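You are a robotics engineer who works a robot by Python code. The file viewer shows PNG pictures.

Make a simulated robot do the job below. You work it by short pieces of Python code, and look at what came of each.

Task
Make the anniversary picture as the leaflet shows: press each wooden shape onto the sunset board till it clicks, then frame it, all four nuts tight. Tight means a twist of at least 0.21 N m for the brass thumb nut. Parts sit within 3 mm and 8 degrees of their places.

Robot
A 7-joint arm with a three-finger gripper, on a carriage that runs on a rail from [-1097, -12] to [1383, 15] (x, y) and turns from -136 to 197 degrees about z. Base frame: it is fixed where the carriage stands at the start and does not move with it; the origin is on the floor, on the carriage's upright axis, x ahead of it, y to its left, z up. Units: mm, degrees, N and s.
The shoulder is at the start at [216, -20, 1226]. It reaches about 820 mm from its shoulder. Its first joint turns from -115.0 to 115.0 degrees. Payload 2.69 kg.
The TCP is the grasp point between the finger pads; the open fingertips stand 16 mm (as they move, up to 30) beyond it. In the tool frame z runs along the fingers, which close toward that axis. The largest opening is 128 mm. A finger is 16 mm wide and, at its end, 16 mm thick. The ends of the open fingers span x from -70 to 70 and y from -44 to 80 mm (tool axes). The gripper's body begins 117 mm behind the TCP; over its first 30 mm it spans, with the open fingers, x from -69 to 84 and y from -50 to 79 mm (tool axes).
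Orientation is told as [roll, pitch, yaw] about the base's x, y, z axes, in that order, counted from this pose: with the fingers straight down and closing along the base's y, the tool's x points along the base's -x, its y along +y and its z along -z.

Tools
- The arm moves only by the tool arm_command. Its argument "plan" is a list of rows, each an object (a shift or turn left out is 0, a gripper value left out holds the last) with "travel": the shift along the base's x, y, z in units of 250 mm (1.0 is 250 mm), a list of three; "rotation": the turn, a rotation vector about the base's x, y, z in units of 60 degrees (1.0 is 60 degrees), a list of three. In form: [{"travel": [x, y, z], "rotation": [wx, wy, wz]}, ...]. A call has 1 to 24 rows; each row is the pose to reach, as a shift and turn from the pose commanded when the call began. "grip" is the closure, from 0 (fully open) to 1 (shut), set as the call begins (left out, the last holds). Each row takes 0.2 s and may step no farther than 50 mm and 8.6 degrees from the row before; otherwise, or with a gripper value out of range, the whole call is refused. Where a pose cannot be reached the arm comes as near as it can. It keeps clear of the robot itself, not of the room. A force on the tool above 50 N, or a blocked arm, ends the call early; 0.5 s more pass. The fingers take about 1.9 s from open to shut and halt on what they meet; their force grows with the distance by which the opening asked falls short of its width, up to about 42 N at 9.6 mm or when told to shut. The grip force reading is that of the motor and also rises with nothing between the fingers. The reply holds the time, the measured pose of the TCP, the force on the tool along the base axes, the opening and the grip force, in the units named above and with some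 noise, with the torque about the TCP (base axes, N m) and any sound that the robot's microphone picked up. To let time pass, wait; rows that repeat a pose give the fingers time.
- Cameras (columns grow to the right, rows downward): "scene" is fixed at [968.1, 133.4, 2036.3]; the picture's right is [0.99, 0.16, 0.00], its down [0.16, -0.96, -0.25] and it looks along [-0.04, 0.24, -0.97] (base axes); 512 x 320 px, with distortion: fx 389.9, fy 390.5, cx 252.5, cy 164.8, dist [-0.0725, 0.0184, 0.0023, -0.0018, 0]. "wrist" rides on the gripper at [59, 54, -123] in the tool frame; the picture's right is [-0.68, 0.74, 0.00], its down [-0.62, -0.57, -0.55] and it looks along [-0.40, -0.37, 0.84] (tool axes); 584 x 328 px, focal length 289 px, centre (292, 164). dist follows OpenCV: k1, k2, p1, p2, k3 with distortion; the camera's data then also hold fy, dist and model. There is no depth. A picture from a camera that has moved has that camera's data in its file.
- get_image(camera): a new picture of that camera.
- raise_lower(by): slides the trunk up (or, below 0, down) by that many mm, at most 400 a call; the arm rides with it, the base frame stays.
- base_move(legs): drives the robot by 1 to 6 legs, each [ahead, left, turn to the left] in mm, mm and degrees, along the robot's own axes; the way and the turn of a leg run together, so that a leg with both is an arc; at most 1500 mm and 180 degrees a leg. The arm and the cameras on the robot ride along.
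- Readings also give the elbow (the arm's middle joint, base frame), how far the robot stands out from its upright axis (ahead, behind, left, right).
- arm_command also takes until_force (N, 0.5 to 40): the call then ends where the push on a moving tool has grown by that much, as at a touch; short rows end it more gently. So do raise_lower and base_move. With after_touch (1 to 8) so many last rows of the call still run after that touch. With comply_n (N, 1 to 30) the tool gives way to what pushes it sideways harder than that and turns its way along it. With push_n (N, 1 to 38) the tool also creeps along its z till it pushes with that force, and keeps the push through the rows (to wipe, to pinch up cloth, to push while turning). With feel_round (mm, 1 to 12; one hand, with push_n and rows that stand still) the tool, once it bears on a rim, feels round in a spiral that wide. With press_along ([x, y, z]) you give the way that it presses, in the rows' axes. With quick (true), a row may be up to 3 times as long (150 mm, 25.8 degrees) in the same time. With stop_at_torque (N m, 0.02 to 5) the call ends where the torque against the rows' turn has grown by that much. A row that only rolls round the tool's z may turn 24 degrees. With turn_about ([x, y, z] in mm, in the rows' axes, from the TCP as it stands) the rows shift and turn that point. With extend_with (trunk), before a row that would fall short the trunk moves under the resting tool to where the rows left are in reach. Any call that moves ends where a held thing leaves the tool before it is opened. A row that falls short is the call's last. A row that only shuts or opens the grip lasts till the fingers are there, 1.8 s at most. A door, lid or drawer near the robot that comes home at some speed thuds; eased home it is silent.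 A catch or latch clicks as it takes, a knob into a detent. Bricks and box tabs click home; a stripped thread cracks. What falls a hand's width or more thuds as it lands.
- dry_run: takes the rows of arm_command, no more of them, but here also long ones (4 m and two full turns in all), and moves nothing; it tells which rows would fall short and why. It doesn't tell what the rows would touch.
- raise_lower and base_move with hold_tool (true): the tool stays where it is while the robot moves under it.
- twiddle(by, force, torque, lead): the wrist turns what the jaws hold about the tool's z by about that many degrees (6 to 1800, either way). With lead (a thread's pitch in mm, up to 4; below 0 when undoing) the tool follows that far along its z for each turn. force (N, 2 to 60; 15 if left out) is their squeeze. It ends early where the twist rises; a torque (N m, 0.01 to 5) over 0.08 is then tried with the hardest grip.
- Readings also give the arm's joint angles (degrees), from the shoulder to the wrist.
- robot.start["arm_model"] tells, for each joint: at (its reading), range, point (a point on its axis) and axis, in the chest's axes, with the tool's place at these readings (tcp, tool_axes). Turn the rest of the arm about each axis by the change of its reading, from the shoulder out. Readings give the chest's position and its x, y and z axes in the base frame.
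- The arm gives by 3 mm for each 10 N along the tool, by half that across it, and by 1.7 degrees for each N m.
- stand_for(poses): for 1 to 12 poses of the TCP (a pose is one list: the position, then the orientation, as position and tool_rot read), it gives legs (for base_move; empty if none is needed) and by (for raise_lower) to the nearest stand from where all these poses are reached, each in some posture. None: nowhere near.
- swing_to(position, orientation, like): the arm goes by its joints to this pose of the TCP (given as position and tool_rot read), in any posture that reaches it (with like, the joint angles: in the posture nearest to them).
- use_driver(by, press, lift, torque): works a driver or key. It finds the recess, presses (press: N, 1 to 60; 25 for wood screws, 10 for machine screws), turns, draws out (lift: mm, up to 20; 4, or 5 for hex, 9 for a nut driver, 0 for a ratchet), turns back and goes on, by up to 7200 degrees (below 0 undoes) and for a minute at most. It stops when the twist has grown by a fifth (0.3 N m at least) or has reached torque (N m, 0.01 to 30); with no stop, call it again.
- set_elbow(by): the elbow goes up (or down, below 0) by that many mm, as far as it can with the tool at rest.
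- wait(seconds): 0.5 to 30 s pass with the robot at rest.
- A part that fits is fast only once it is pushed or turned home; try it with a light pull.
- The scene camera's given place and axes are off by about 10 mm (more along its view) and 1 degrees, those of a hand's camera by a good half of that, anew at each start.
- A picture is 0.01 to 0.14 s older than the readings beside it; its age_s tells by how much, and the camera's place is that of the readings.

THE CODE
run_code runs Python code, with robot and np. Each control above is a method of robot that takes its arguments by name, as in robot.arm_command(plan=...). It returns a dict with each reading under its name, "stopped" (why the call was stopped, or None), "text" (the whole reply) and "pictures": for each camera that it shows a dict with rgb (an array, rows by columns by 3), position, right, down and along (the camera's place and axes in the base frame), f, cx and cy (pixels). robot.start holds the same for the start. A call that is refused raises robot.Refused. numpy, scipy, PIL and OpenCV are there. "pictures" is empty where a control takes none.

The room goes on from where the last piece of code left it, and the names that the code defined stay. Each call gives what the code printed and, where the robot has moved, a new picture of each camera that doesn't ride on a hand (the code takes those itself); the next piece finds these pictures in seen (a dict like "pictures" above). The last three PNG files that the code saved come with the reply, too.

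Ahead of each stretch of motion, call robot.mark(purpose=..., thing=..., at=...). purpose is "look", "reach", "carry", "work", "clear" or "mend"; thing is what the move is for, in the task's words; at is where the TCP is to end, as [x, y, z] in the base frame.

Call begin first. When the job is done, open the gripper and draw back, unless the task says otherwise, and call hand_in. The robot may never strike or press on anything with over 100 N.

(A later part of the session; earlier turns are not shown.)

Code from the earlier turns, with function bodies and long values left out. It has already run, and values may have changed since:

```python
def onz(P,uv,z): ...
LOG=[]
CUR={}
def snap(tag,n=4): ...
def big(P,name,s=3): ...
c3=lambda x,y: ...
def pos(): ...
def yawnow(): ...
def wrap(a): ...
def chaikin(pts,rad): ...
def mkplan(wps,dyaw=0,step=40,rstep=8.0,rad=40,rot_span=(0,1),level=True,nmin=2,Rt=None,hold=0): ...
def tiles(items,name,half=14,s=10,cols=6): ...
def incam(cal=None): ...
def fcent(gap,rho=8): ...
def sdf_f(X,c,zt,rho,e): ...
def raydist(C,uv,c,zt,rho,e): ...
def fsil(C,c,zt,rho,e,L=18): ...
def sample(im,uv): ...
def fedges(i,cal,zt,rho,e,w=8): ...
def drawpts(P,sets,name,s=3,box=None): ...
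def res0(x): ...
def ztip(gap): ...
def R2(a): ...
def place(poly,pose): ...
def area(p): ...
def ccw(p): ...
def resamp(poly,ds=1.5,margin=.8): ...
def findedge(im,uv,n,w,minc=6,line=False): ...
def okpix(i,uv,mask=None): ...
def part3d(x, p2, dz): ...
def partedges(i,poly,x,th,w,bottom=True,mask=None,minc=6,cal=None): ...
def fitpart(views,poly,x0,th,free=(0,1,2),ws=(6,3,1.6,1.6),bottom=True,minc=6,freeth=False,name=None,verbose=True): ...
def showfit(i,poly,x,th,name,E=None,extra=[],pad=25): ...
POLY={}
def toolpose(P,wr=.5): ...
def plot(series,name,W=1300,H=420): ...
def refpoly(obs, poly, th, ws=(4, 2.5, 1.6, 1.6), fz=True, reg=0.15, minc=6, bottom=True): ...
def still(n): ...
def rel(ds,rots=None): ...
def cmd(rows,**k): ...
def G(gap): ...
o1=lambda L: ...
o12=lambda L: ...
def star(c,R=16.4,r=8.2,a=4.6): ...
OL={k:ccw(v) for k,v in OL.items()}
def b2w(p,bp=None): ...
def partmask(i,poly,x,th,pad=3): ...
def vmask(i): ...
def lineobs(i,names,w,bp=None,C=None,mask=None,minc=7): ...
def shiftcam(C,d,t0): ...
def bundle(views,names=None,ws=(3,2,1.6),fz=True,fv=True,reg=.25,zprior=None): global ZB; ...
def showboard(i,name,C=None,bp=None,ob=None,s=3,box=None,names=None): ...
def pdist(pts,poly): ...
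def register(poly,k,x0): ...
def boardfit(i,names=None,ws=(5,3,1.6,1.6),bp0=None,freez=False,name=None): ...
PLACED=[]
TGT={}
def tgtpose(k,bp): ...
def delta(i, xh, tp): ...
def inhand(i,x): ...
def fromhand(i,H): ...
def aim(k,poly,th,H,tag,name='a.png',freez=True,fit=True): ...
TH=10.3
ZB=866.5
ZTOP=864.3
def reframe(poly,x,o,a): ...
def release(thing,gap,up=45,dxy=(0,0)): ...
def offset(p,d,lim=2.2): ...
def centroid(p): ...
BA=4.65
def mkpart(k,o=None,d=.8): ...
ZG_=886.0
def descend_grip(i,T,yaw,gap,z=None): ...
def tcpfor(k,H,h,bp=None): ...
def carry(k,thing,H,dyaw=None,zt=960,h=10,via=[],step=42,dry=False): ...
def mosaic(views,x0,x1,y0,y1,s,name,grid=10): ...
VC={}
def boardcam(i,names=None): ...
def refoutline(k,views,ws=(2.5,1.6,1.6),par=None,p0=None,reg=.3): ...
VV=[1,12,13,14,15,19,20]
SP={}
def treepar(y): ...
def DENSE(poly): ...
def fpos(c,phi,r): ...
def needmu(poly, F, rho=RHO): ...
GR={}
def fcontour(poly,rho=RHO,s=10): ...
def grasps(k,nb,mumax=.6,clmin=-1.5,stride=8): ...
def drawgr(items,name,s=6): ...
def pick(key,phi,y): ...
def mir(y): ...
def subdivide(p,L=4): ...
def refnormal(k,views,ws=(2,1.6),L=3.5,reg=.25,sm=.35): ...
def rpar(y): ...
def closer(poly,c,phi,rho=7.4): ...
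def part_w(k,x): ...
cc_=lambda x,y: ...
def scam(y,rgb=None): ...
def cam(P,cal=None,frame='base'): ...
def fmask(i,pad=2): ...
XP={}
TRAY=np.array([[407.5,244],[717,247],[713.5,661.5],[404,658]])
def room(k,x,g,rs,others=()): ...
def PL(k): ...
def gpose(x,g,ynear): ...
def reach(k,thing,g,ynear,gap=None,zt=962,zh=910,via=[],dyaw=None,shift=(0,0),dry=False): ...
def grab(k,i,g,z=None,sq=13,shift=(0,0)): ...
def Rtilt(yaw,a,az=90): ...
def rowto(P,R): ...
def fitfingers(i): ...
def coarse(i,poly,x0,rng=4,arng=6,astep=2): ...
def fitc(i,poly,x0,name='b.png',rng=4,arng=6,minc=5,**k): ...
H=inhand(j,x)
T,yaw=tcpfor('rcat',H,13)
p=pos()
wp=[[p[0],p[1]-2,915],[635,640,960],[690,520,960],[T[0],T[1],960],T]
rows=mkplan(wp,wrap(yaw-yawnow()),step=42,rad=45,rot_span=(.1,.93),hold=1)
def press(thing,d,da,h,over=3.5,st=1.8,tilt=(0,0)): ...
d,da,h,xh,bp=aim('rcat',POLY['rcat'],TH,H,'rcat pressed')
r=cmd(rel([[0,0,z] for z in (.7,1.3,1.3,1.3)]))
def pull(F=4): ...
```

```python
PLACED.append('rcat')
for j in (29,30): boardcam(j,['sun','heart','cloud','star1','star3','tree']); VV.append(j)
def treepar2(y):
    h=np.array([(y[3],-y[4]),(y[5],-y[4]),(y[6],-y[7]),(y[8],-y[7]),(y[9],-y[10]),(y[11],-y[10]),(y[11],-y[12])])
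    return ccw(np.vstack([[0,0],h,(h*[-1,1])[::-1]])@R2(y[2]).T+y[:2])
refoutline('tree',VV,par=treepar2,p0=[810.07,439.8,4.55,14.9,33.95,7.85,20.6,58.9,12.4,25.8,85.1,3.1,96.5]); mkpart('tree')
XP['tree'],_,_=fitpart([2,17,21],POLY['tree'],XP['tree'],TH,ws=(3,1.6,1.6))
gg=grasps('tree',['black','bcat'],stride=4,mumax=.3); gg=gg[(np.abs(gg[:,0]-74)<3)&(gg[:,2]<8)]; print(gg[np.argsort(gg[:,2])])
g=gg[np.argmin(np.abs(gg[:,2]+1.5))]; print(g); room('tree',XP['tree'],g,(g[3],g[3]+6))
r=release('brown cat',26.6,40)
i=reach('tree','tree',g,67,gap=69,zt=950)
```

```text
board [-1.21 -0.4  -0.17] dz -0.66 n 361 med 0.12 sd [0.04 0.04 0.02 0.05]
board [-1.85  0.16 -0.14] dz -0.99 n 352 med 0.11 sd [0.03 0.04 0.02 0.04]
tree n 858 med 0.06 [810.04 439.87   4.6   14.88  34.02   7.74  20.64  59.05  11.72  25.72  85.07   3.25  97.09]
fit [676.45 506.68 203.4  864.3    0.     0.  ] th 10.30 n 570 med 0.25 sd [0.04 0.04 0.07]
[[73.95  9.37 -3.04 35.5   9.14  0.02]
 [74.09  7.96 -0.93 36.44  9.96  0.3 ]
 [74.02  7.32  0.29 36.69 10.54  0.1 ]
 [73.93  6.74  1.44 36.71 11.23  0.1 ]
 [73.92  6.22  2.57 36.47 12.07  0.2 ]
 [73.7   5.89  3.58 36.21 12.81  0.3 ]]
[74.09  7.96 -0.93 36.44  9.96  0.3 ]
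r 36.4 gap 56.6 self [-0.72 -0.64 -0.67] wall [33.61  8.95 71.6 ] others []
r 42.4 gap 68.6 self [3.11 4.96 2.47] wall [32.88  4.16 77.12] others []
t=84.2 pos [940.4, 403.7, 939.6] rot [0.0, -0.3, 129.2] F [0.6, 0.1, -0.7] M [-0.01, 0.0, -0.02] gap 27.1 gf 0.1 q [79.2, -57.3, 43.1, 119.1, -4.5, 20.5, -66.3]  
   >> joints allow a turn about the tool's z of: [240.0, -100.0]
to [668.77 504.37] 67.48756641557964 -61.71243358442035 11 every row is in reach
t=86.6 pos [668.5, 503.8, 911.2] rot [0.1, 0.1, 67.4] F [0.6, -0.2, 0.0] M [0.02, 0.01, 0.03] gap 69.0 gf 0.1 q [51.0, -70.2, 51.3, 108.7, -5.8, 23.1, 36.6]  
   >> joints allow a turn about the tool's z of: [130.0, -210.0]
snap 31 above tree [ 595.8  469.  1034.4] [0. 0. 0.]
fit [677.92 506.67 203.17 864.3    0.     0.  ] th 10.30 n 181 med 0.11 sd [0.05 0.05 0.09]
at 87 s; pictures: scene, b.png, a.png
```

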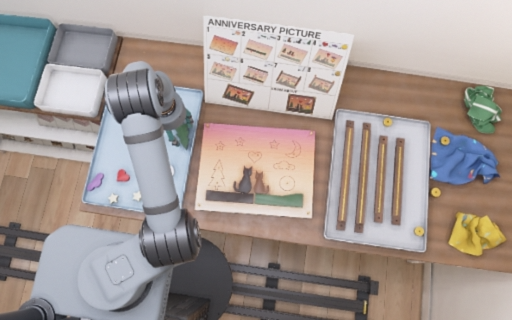

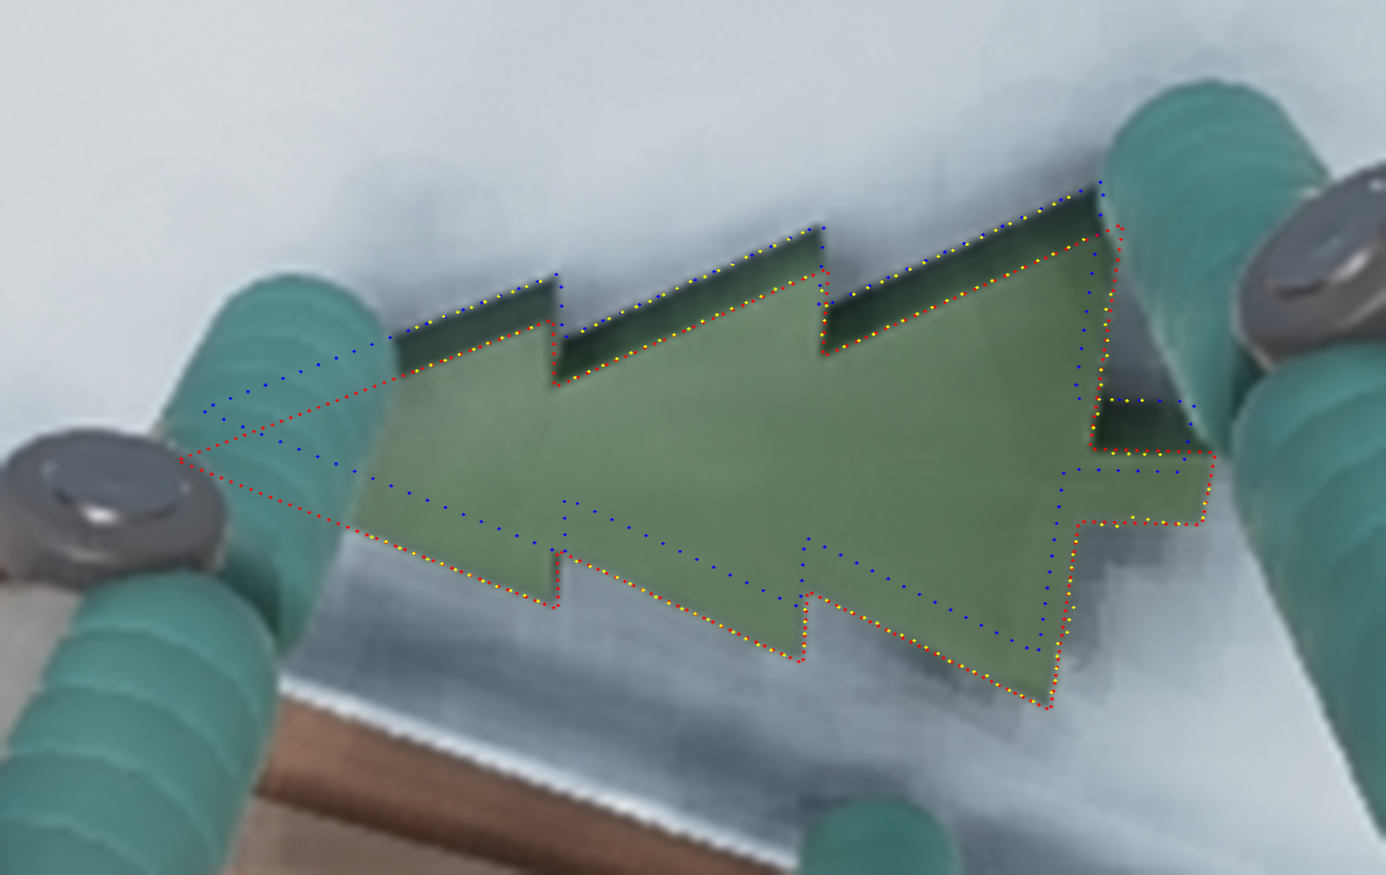

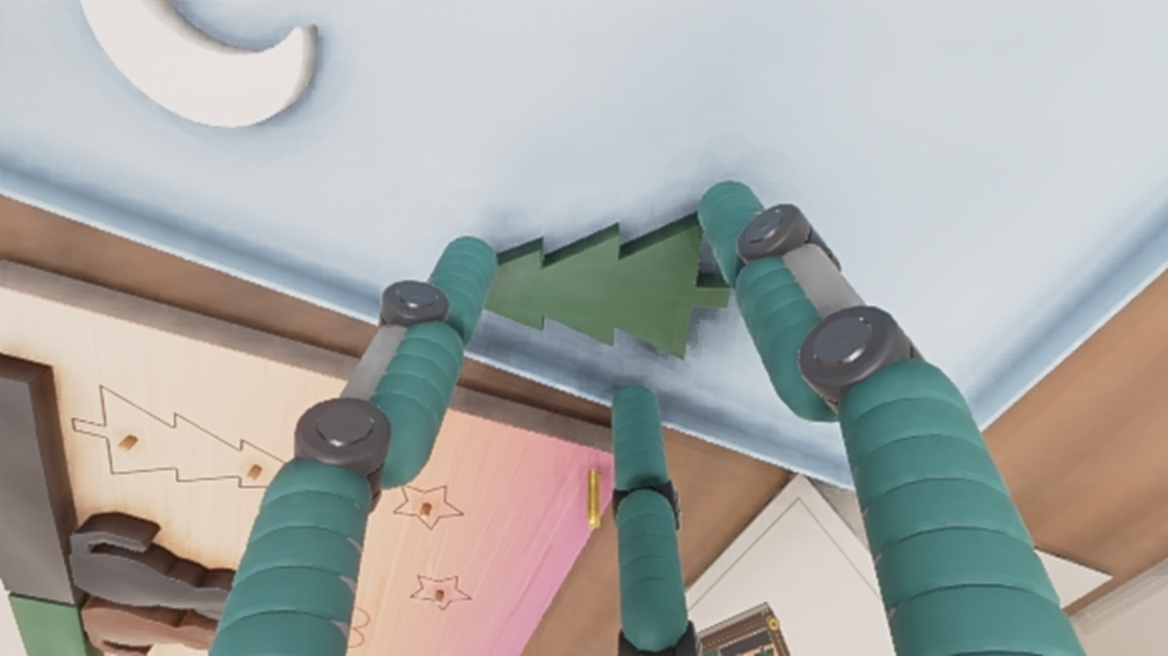

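```python
g=np.array([74.05,8.3,-1.4,36.2,9,.1])
H=grab('tree',i,g)
```

```text
t=87.9 pos [668.1, 505.0, 885.2] rot [-0.2, -0.1, 67.5] F [0.6, -0.2, 0.2] M [0.01, 0.0, 0.0] gap 69.0 gf 0.1 q [50.8, -70.0, 55.7, 107.5, -5.6, 19.5, 38.1]  
   >> joints allow a turn about the tool's z of: [130.0, -210.0]
t=88.8 pos [668.3, 505.0, 885.1] rot [-0.2, -0.1, 67.6] F [-0.2, -1.0, 0.4] M [0.03, 0.02, 0.0] gap 54.3 gf 36.5 q [50.8, -70.0, 55.7, 107.5, -5.6, 19.5, 38.0]  
   >> mean force: [0.04, 0.01, 0.35]
   >> joints allow a turn about the tool's z of: [130.0, -210.0]
snap 32 tree gripped [ 597.   469.1 1009.2] [0. 0. 0.]
fit [679.76 506.52 203.28 864.3    0.     0.  ] th 10.30 n 111 med 0.10 sd [0.06 0.06 0.14]
H [-5.53 -9.09 21.25] grip centre [10.37 -2.66] phi 74.3 r 35.3 planned [74.05  8.3  -1.4  36.2 ]
at 89 s; pictures: scene, b.png
```

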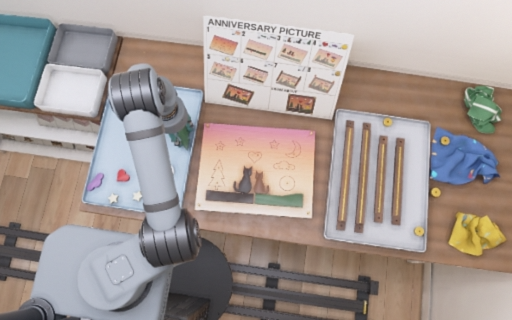

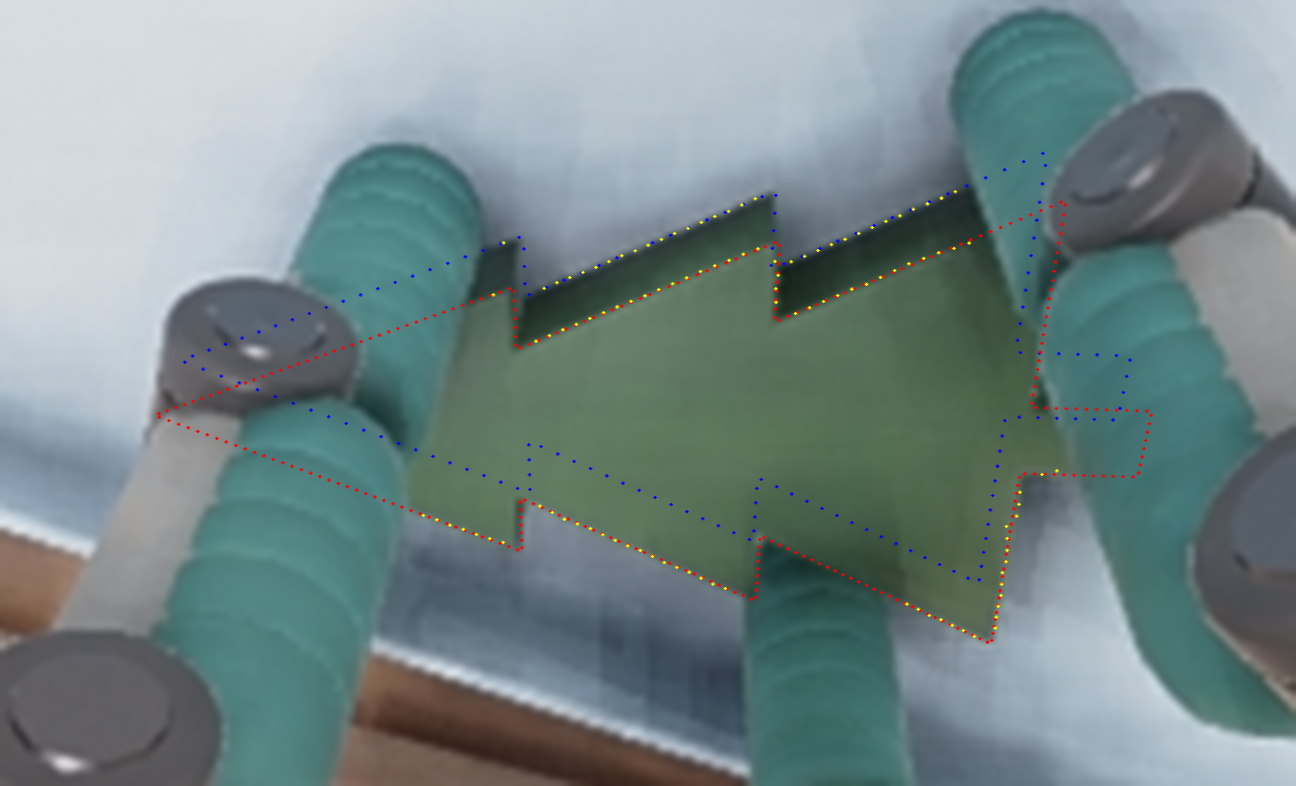

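```python
def carry(k,thing,H,dyaw=None,zt=955,h=13,via=[],step=42,dry=False,rstep=8,grip=None):
    T,yaw=tcpfor(k,H,h); p=pos(); dy=wrap(yaw-yawnow()) if dyaw is None else dyaw+wrap(yaw-yawnow()-dyaw)
    wp=[[p[0],p[1],zt]]+via+[[T[0],T[1],zt],T]
    L=np.linalg.norm(T[:2]-p[:2])+2*50
    rows=mkplan(wp,dy,step=step,rad=45,rot_span=(22/L,1-15/L),hold=1,rstep=rstep)
    txt=robot.dry_run(plan=rows[:24])['text']; print('to',T,yaw,dy,len(rows),txt)
    if dry or 'every row' not in txt or len(rows)>24: return None
    robot.mark(purpose='carry',thing=thing,at=[T[0],T[1],T[2]-h])
    kw=dict(quick=True) if rstep>8.5 else {}
    if grip is not None: kw['grip']=grip
    return cmd(rows,**kw)
r=carry('tree','tree',H,dyaw=161,rstep=10.5,step=35,grip=G(42))
if r: 
    d,da,h,xh,bp=aim('tree',POLY['tree'],TH,H,'hover tree'); showfit(len(LOG)-1,POLY['tree'],xh,TH,'b.png')
```

```text
to [824.94 383.26 911.05] -131.01752856225824 161.38247143774174 19 every row is in reach
t=93.1 pos [826.8, 382.6, 911.2] rot [0.0, -0.1, -131.2] F [0.1, 0.2, 0.4] M [-0.02, 0.04, -0.01] gap 53.9 gf 42.0 q [75.5, -73.6, 45.6, 132.0, 0.7, 2.8, -142.2]  
   >> joints allow a turn about the tool's z of: [360.0, -190.0]
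snap 33 hover tree [ 907.   389.7 1035.1] [0. 0. 0.]
fit [816.18 382.7    4.56 890.17  -0.12  -0.15] th 10.30 n 115 med 0.12 sd [0.05 0.07 0.15]
board [-0.69 -1.61 -0.11] dz -0.15 n 127 med 0.09 sd [0.16 0.1  0.06 0.21]
AIM d [-2.5   0.96] da -0.02 height 13.22 tilt [-0.12 -0.15]
at 93 s; pictures: scene, a.png, b.png
```

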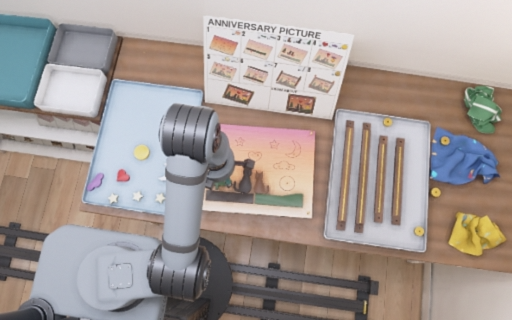

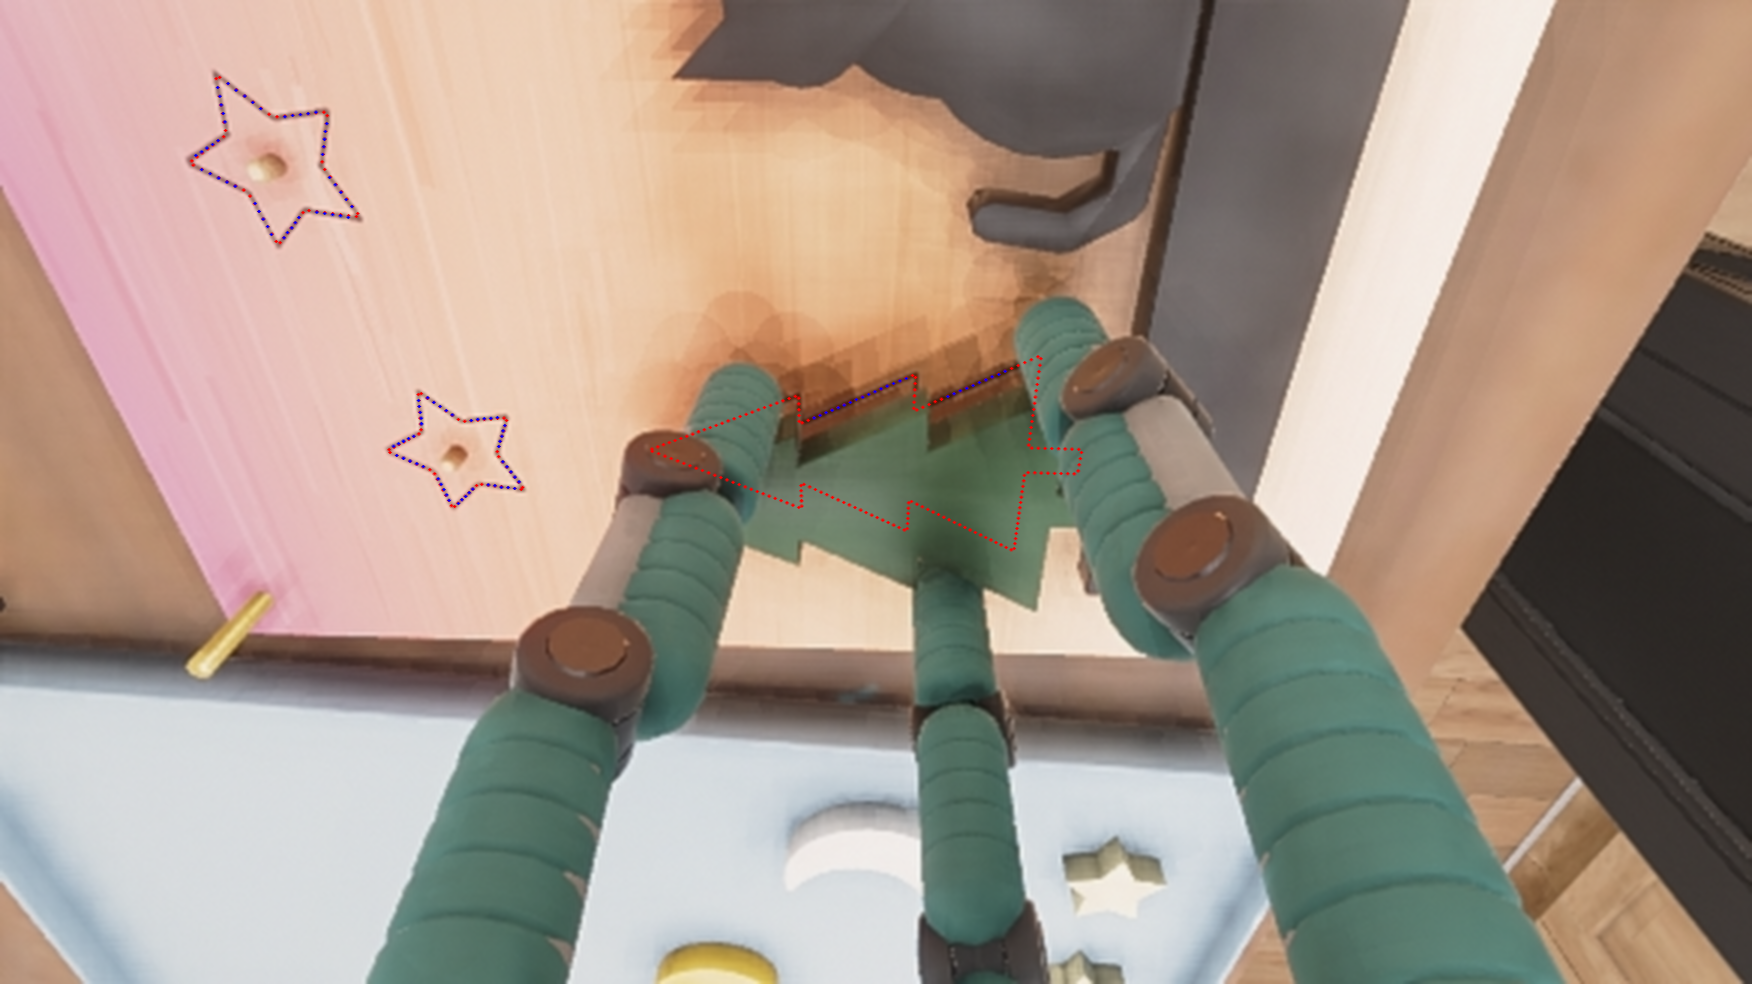

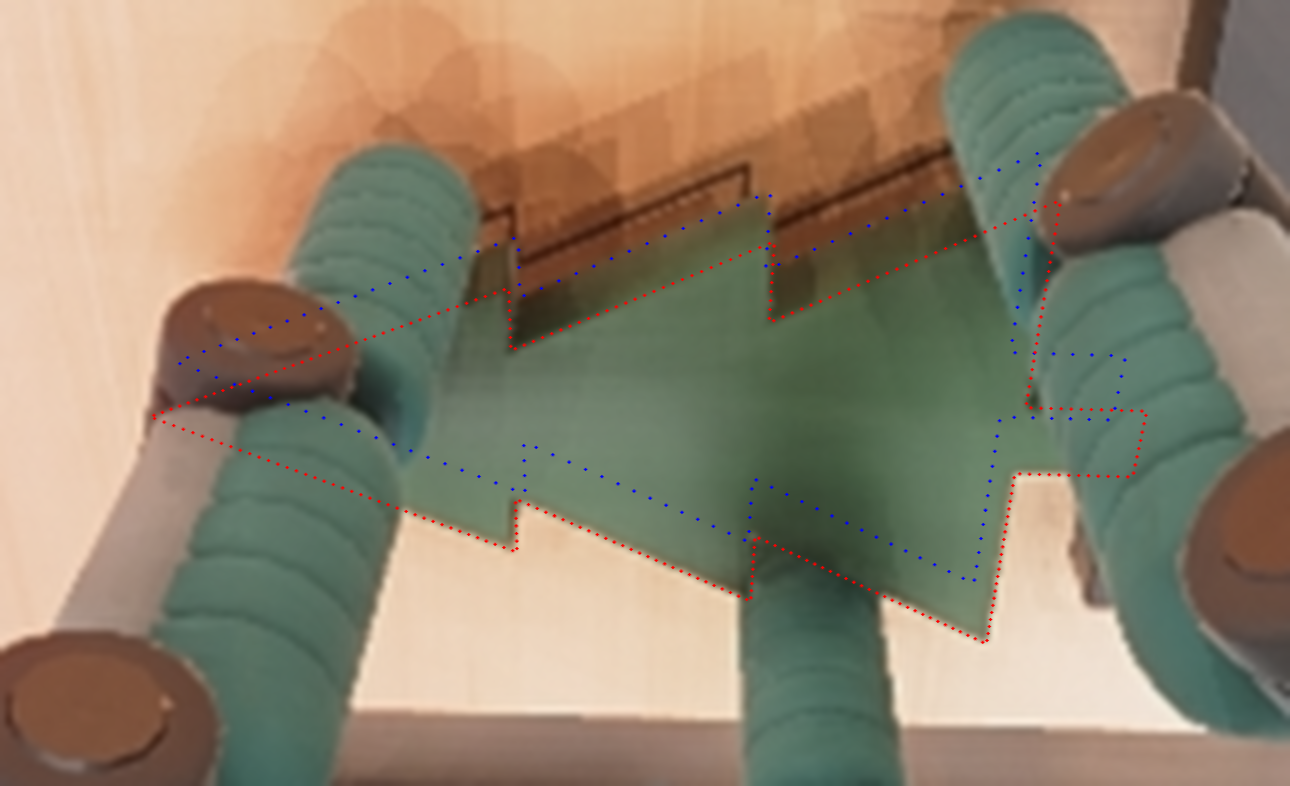

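```python
def lower(d,da,h,to=7):
    z=h-to
    return cmd(rel([[d[0]*.8,d[1]*.8,-z*.3],[d[0],d[1],-z*.7],[d[0],d[1],-z],[d[0],d[1],-z]],[[0,0,da*.8]]+[[0,0,da]]*3))
lower(d,da,h)
d,da,h,xh,bp=aim('tree',POLY['tree'],TH,H,'tree low',name=None)
if np.hypot(*d)<1.8:
    r=press('tree',d,da,h,tilt=xh[4:])
    if 'snap' in r['text']: r=pull(4)
    d,da,h,xh,bp=aim('tree',POLY['tree'],TH,H,'tree pressed')
```

```text
t=93.9 pos [824.0, 384.1, 904.2] rot [0.0, -0.1, -131.2] F [-0.2, 0.3, -0.6] M [-0.01, 0.01, 0.0] gap 53.9 gf 42.2 q [75.5, -74.1, 47.2, 131.3, 1.6, 1.8, -142.0]  
   >> joints allow a turn about the tool's z of: [310.0, -190.0]
snap 34 tree low [ 904.6  392.4 1029.3] [0. 0. 0.]
fit [813.56 384.75   4.58 883.76  -0.12  -0.16] th 10.30 n 109 med 0.10 sd [0.05 0.06 0.14]
board [-0.68 -0.99 -0.13] dz -0.59 n 112 med 0.13 sd [0.16 0.13 0.07 0.2 ]
AIM d [ 0.12 -0.44] da -0.06 height 6.37 tilt [-0.12 -0.16]
t=96.0 pos [823.6, 382.7, 898.0] rot [-0.1, 0.0, -131.2] F [-3.5, -3.1, 7.3] M [0.15, 0.13, 0.05] gap 53.9 gf 42.5 q [77.7, -76.6, 48.9, 129.5, 3.4, 1.8, -143.5]  
   >> joints allow a turn about the tool's z of: [360.0, -190.0]
   >> heard: snap
t=96.9 pos [823.6, 382.7, 898.0] rot [-0.1, 0.0, -131.2] F [-3.1, -3.5, -3.0] M [0.38, 0.01, 0.05] gap 53.9 gf 42.0 q [77.3, -76.2, 48.8, 130.0, 3.3, 1.4, -143.2]  
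   >> mean force: [-3.14, -3.21, -4.02]
   >> joints allow a turn about the tool's z of: [360.0, -190.0]
snap 35 tree pressed [ 903.3  389.6 1021.9] [0. 0. 0.]
fit [812.7  382.85   4.79 877.06  -0.01  -0.09] th 10.30 n 112 med 0.16 sd [0.06 0.07 0.14]
board [-1.23 -1.64 -0.01] dz -0.51 n 101 med 0.12 sd [0.15 0.22 0.09 0.24]
AIM d [0.52 0.55] da -0.15 height -0.25 tilt [-0.01 -0.09]
at 97 s; pictures: scene, a.png
```

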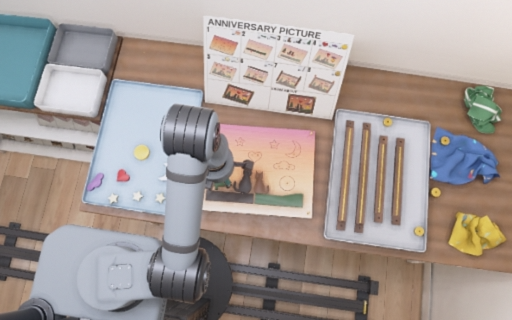

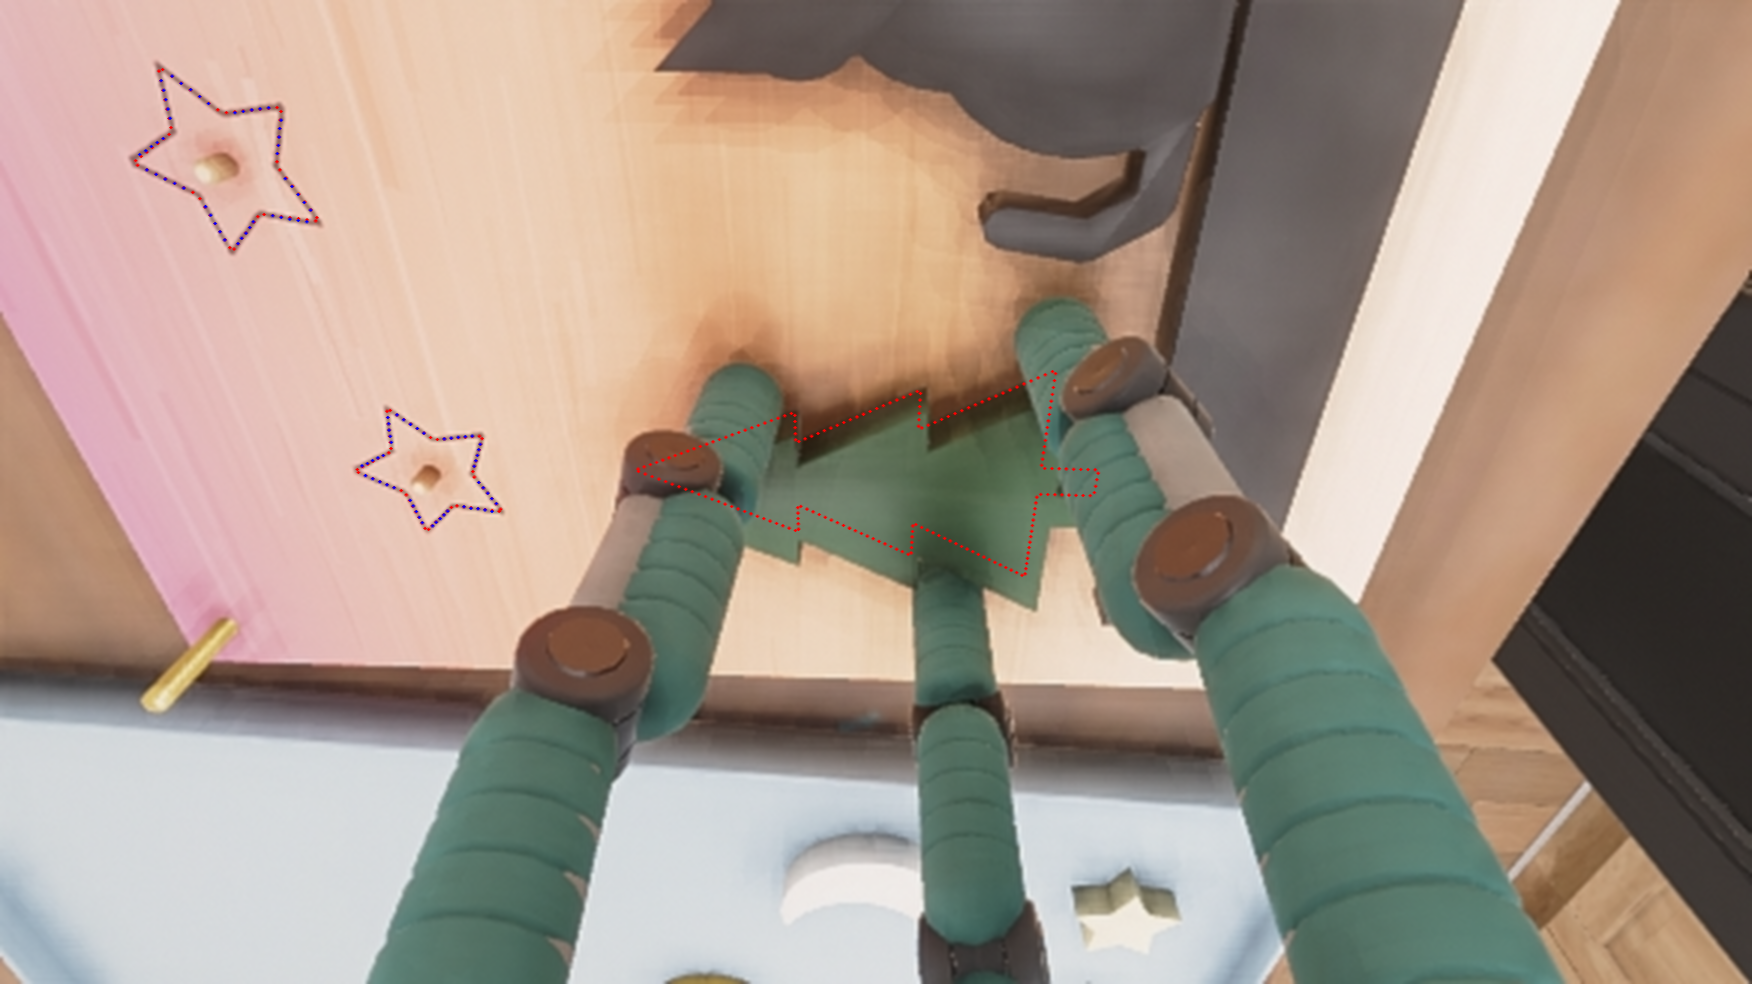

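```python
PLACED.append('tree'); BP=np.array([-1.2,-.3,-.12])
for j in (33,34,35): boardcam(j,['star1','star2','tree']); 
def crescent(y,n=22):
    c1,R1,c2,R2_=np.array(y[:2]),y[2],np.array(y[3:5]),y[5]; D=np.linalg.norm(c2-c1); a0=np.arctan2(*(c2-c1)[::-1])
    a1=np.arccos((R1**2+D*D-R2_**2)/(2*R1*D)); a2=np.arccos((R2_**2+D*D-R1**2)/(2*R2_*D))
    o=a0+np.linspace(a1,2*np.pi-a1,n+8); i_=a0+np.pi+np.linspace(a2,-a2,n)[1:-1]
    return ccw(np.vstack([c1+R1*np.c_[np.cos(o),np.sin(o)],c2+R2_*np.c_[np.cos(i_),np.sin(i_)]]))
mosaic(VV,990,1080,465,550,10,'a.png')
print(onz(VC[23],[c3(825,800),c3(873,890),c3(730,846),c3(787,833),c3(820,902),c3(780,800),c3(815,872)],ZB))
```

```text
board [-0.69 -1.61 -0.11] dz -0.15 n 127 med 0.09 sd [0.16 0.1  0.06 0.21]
board [-0.68 -0.99 -0.13] dz -0.59 n 112 med 0.13 sd [0.16 0.13 0.07 0.2 ]
board [-1.23 -1.64 -0.01] dz -0.51 n 101 med 0.12 sd [0.15 0.22 0.09 0.24]
[[1012.01  489.83  866.5 ]
 [1028.05  536.04  866.5 ]
 [1050.94  490.45  866.5 ]
 [1031.8   495.73  866.5 ]
 [1046.83  531.4   866.5 ]
 [1023.15  481.94  866.5 ]
 [1037.52  517.    866.5 ]]
at 97 s; pictures: a.png
```

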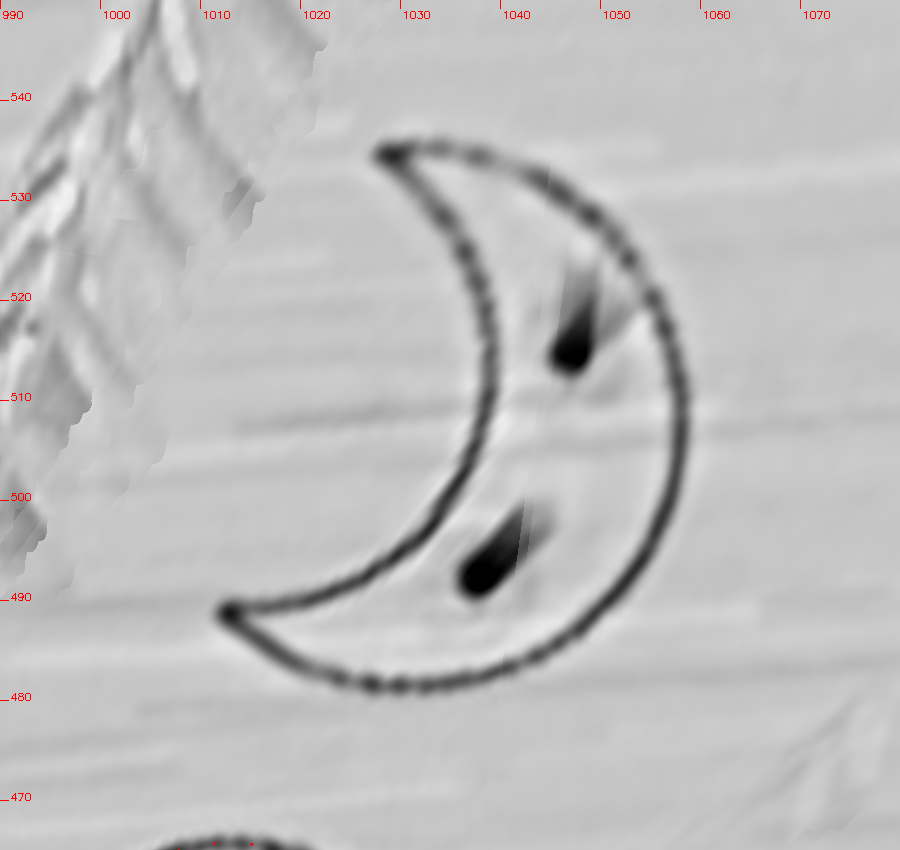

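```python
OL['moon']=crescent([1031.2,508.3,27,1014,514.2,25])
ym=refoutline('moon',VV,par=crescent,p0=[1031.2,508.3,27,1014,514.2,25],ws=(3,2,1.6))
mm=crescent([ym[0],ym[1],ym[2]+.75,ym[3],ym[4],ym[5]-.75]); o=centroid(mm); POLY['moon']=(mm-o)@R2(BA); TGT['moon']=np.r_[o,BA]
XP['moon']=fitc(12,POLY['moon'],[657,370,10,ZTOP],arng=12,minc=4,name='a.png')
XP['moon'],_,_=fitpart([12,31],POLY['moon'],XP['moon'],TH,ws=(2.5,1.6),minc=4)
for k in ('heart','cloud'): refnormal(k,VV,L=5); mkpart(k)
SP['star2']=refoutline('star2',VV+[33,34,35],par=lambda y:star(y[:2],y[2],y[3],y[4]),p0=SP['star2']); mkpart('star2')
for key,k,nb in (('heart','heart',['bcat','rcat']),('cloud','cloud',['heart','rcat']),('star','star1',['tree']),('moon','moon',['cloud','star3'])):
    g=grasps(k,nb,stride=6,clmin=3,mumax=.4); g[:,4]-=.6
    kk='sA' if key=='star' else k
    wall=[(-pdist(place(fpos(a[1:3],a[0],a[3]+4),XP[kk]),TRAY)-8).min() for a in g]
    g=np.c_[g,wall]; GR[key]=g; print(key,len(g)); g=g[np.lexsort((g[:,3],g[:,5]))]; print(g[g[:,6]>-3][:18])
```

```text
moon n 268 med 0.09 [1031.18  508.24   26.92 1013.99  514.02   25.05]
fit [655.67 372.76  13.97 864.3    0.     0.  ] th 10.30 n 161 med 0.39 sd [0.13 0.25 1.06]
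fit [655.82 373.12  14.34 864.3    0.     0.  ] th 10.30 n 217 med 0.45 sd [0.09 0.18 0.66]
heart 38 med 0.06
cloud 46 med 0.06
star2 n 203 med 0.13 [864.83 507.11  16.36   8.63   4.66]
heart 17
[[ 85.21  -0.85  -2.47  22.83  16.62   0.02  60.12]
 [ 92.56   0.48  -1.89  23.23  15.77   0.3   60.4 ]
 [ 94.4    0.75  -1.71  23.34  15.19   0.3   60.6 ]
 [ 95.95   1.04  -1.66  23.39  14.45   0.3   60.71]
 [ 97.75   1.31  -1.48  23.54  13.71   0.3   60.91]
 [  1.5    2.5    0.81  26.41   4.77   0.3   67.21]
 [ 37.27  -0.1   -1.1   30.03   2.57   0.3   58.21]
 [ 87.26  -0.5   -2.28  22.95  16.32   0.4   60.18]
 [ 88.85  -0.17  -2.2   22.98  16.14   0.4   60.21]
 [ 82.52  -1.3   -2.26  23.06  17.22   0.4   60.05]
 [ 90.72   0.15  -2.1   23.1   15.9    0.4   60.26]
 [ 79.72  -1.67  -2.03  23.29  18.03   0.4   60.  ]
 [ 99.42   1.56  -1.38  23.64  12.98   0.4   61.11]
 [101.45   1.78  -1.2   23.86  12.16   0.4   61.41]
 [117.71   2.57   0.65  25.95   6.21   0.4   65.83]
 [119.62   2.53   0.78  26.17   5.53   0.4   66.55]
 [ 40.36  -0.26  -0.7   29.78   4.2    0.4   57.86]]
cloud 44
[[ 14.4    8.93   5.36  24.38  56.1    0.2   -1.98]
 [ 23.18   3.58   5.13  23.61  49.41   0.3   -1.75]
 [ 21.78   4.58   5.25  23.81  50.49   0.3   -1.89]
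 [ 40.2   -6.05   5.19  23.88  37.61   0.3   -1.01]
 [ 20.05   5.41   5.33  23.91  51.58   0.3   -1.78]
 [ 42.18  -7.4    5.21  24.07  36.08   0.3   -0.8 ]
 [ 18.     6.79   5.35  24.1   53.26   0.3   -1.94]
 [ 16.45   7.66   5.37  24.26  54.39   0.3   -1.97]
 [ 12.85  10.27   5.19  24.4   57.87   0.3   -2.25]
 [ 24.54   2.5    4.93  23.36  48.35   0.4   -1.56]
 [ 38.68  -5.21   5.05  23.74  38.66   0.4   -1.16]
 [ 76.2  -16.91  -1.74  23.96  21.69   0.4   -2.2 ]
 [ 74.43 -16.89  -1.21  24.09  22.06   0.4   -2.12]
 [ 45.48  -9.36   5.13  24.13  34.26   0.4   -0.39]
 [ 43.74  -8.35   5.22  24.13  35.12   0.4   -0.6 ]
 [ 78.15 -16.24  -2.08  24.19  21.71   0.4   -2.78]
 [ 47.22 -10.3    5.02  24.23  33.4    0.4   -0.32]
 [  9.31  12.66   4.79  24.28  60.53   0.4   -2.4 ]]
star 48
[[89.67 -0.04  5.16 20.03 31.74  0.02  0.05]
 [66.76  2.96 -4.19 20.04 17.    0.02 -0.26]
 [87.69 -0.2   5.16 20.05 31.    0.02  0.49]
 [91.22  0.08  5.1  20.05 32.27  0.02 -0.36]
 [63.88  3.17 -4.   20.06 16.35  0.02 -1.04]
 [78.37  2.45  1.06 20.34 25.12  0.02  0.27]
 [76.86  2.74 -0.59 20.57 23.24  0.3  -0.79]
 [80.96  1.27  3.21 20.58 27.35  0.3   0.81]
 [73.75  2.98 -2.55 20.62 20.53  0.3  -1.49]
 [79.42  1.85  2.32 20.68 26.18  0.3   0.64]
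 [75.61  2.87 -1.59 20.68 21.99  0.3  -1.31]
 [71.57  2.98 -3.35 20.45 19.28  0.4  -1.36]
 [84.07  0.54  4.39 20.46 29.18  0.4   0.77]]
moon 41
[[32.07  7.39 -5.01 20.8  16.33  0.02 26.48]
 [40.06  8.49 -2.57 20.82 20.68  0.02 28.64]
 [49.95  9.31  0.8  20.82 26.43  0.02 29.45]
 [43.96  8.93 -1.22 20.82 22.94  0.02 29.93]
 [26.14  6.42 -6.58 20.84 13.46  0.02 25.27]
 [51.64  9.43  1.4  20.84 27.48  0.02 28.86]
 [28.98  6.99 -5.72 20.86 14.92  0.02 25.73]
 [23.3   5.85 -7.44 20.87 12.06  0.02 24.83]
 [17.78  4.52 -8.94 20.8   9.76  0.1  24.47]
 [38.13  8.24 -3.23 20.82 19.5   0.1  28.05]
 [46.57  9.08 -0.41 20.83 24.35  0.1  30.62]
 [33.81  7.71 -4.36 20.83 17.41  0.1  26.86]
 [41.99  8.73 -1.91 20.84 21.81  0.1  29.23]
 [36.04  7.96 -3.83 20.84 18.41  0.1  27.46]
 [20.59  5.22 -8.2  20.85 10.88  0.1  24.58]
 [48.37  9.24  0.22 20.86 25.44  0.1  29.93]
 [53.32  9.55  2.   20.88 28.52  0.1  28.28]
 [54.9   9.62  2.58 20.89 29.52  0.1  27.8 ]]
at 97 s; pictures: a.png
```

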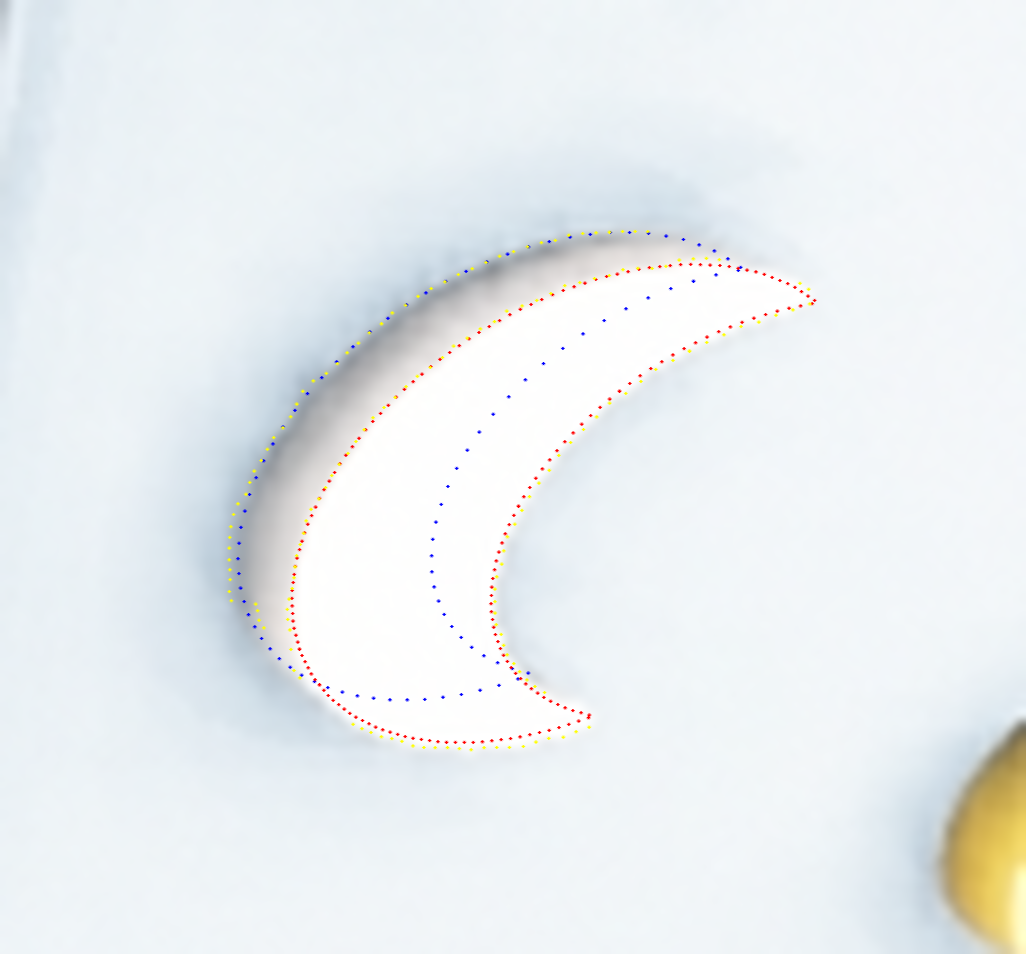

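```python
g=np.array([90,0,-2.15,23.05,16,.1]); room('heart',XP['heart'],g,(23,29),['cloud','sA','sB','sun'])
def reach(k,thing,g,ynear,gap=None,zt=955,zh=910,via=[],dyaw=None,shift=(0,0),dry=False,rstep=8,step=42):
    T,yaw=gpose(XP[k],g,ynear); T=T+shift; p=pos(); dy=wrap(yaw-yawnow()) if dyaw is None else dyaw+wrap(yaw-yawnow()-dyaw)
    u=(T-p[:2])/np.linalg.norm(T-p[:2])
    wp=[np.r_[p[:2]+u*12,zt]]+via+[np.r_[T-u*8,zt],np.r_[T,zh]]
    rows=mkplan(wp,dy,step=step,rad=45,rot_span=(0,.95),hold=1,rstep=rstep); txt=robot.dry_run(plan=rows[:24])['text']; print('to',T,yaw,dy,len(rows),txt)
    if dry or 'every row' not in txt or len(rows)>24: return None
    robot.mark(purpose='reach',thing=thing,at=[T[0],T[1],ZG_])
    kw=dict(quick=True) if rstep>8.5 else {}
    if gap is not None: kw['grip']=G(gap)
    r=cmd(rows,**kw)
    P=snap('above '+k,3); i=len(LOG)-1
    XP[k]=fitc(i,PL(k),XP[k],arng=0 if k=='sun' else 6,free=(0,1) if k=='sun' else (0,1,2)); big(P,'a.png',2); return i
r=release('tree',62,40)
i=reach('heart','heart',g,80,gap=42,dyaw=-149)
```

```text
r 23.0 gap 29.7 self [-0.7  -0.64 -0.73] wall [103.23  75.72  64.07] others [np.float64(32.4), np.float64(30.5), np.float64(36.8), np.float64(43.1)]
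r 29.0 gap 41.7 self [4.77 5.07 5.07] wall [107.78  69.82  58.41] others [np.float64(26.9), np.float64(25.5), np.float64(32.3), np.float64(37.4)]
t=98.6 pos [824.8, 383.8, 938.8] rot [-0.1, 0.1, -131.2] F [0.4, 0.6, 0.4] M [0.01, 0.01, -0.03] gap 62.0 gf 0.0 q [78.2, -77.1, 40.2, 131.4, -2.2, 9.6, -141.8]  
   >> joints allow a turn about the tool's z of: [360.0, -190.0]
to [513.04 338.8 ] 79.93211939987987 -148.8678806001201 22 every row is in reach
t=103.3 pos [510.1, 339.9, 910.2] rot [-0.1, 0.0, 80.0] F [-0.5, -0.4, 0.0] M [0.02, 0.02, 0.03] gap 41.7 gf 0.0 q [58.8, -115.2, 50.4, 112.0, -4.7, 20.3, 61.5]  
   >> joints allow a turn about the tool's z of: [120.0, -360.0]
snap 36 above heart [ 447.8  289.8 1032.4] [0. 0. 0.]
fit [517.37 342.6  -37.8  864.3    0.     0.  ] th 10.30 n 87 med 0.23 sd [0.07 0.08 0.41]
at 103 s; pictures: scene, b.png, a.png
```

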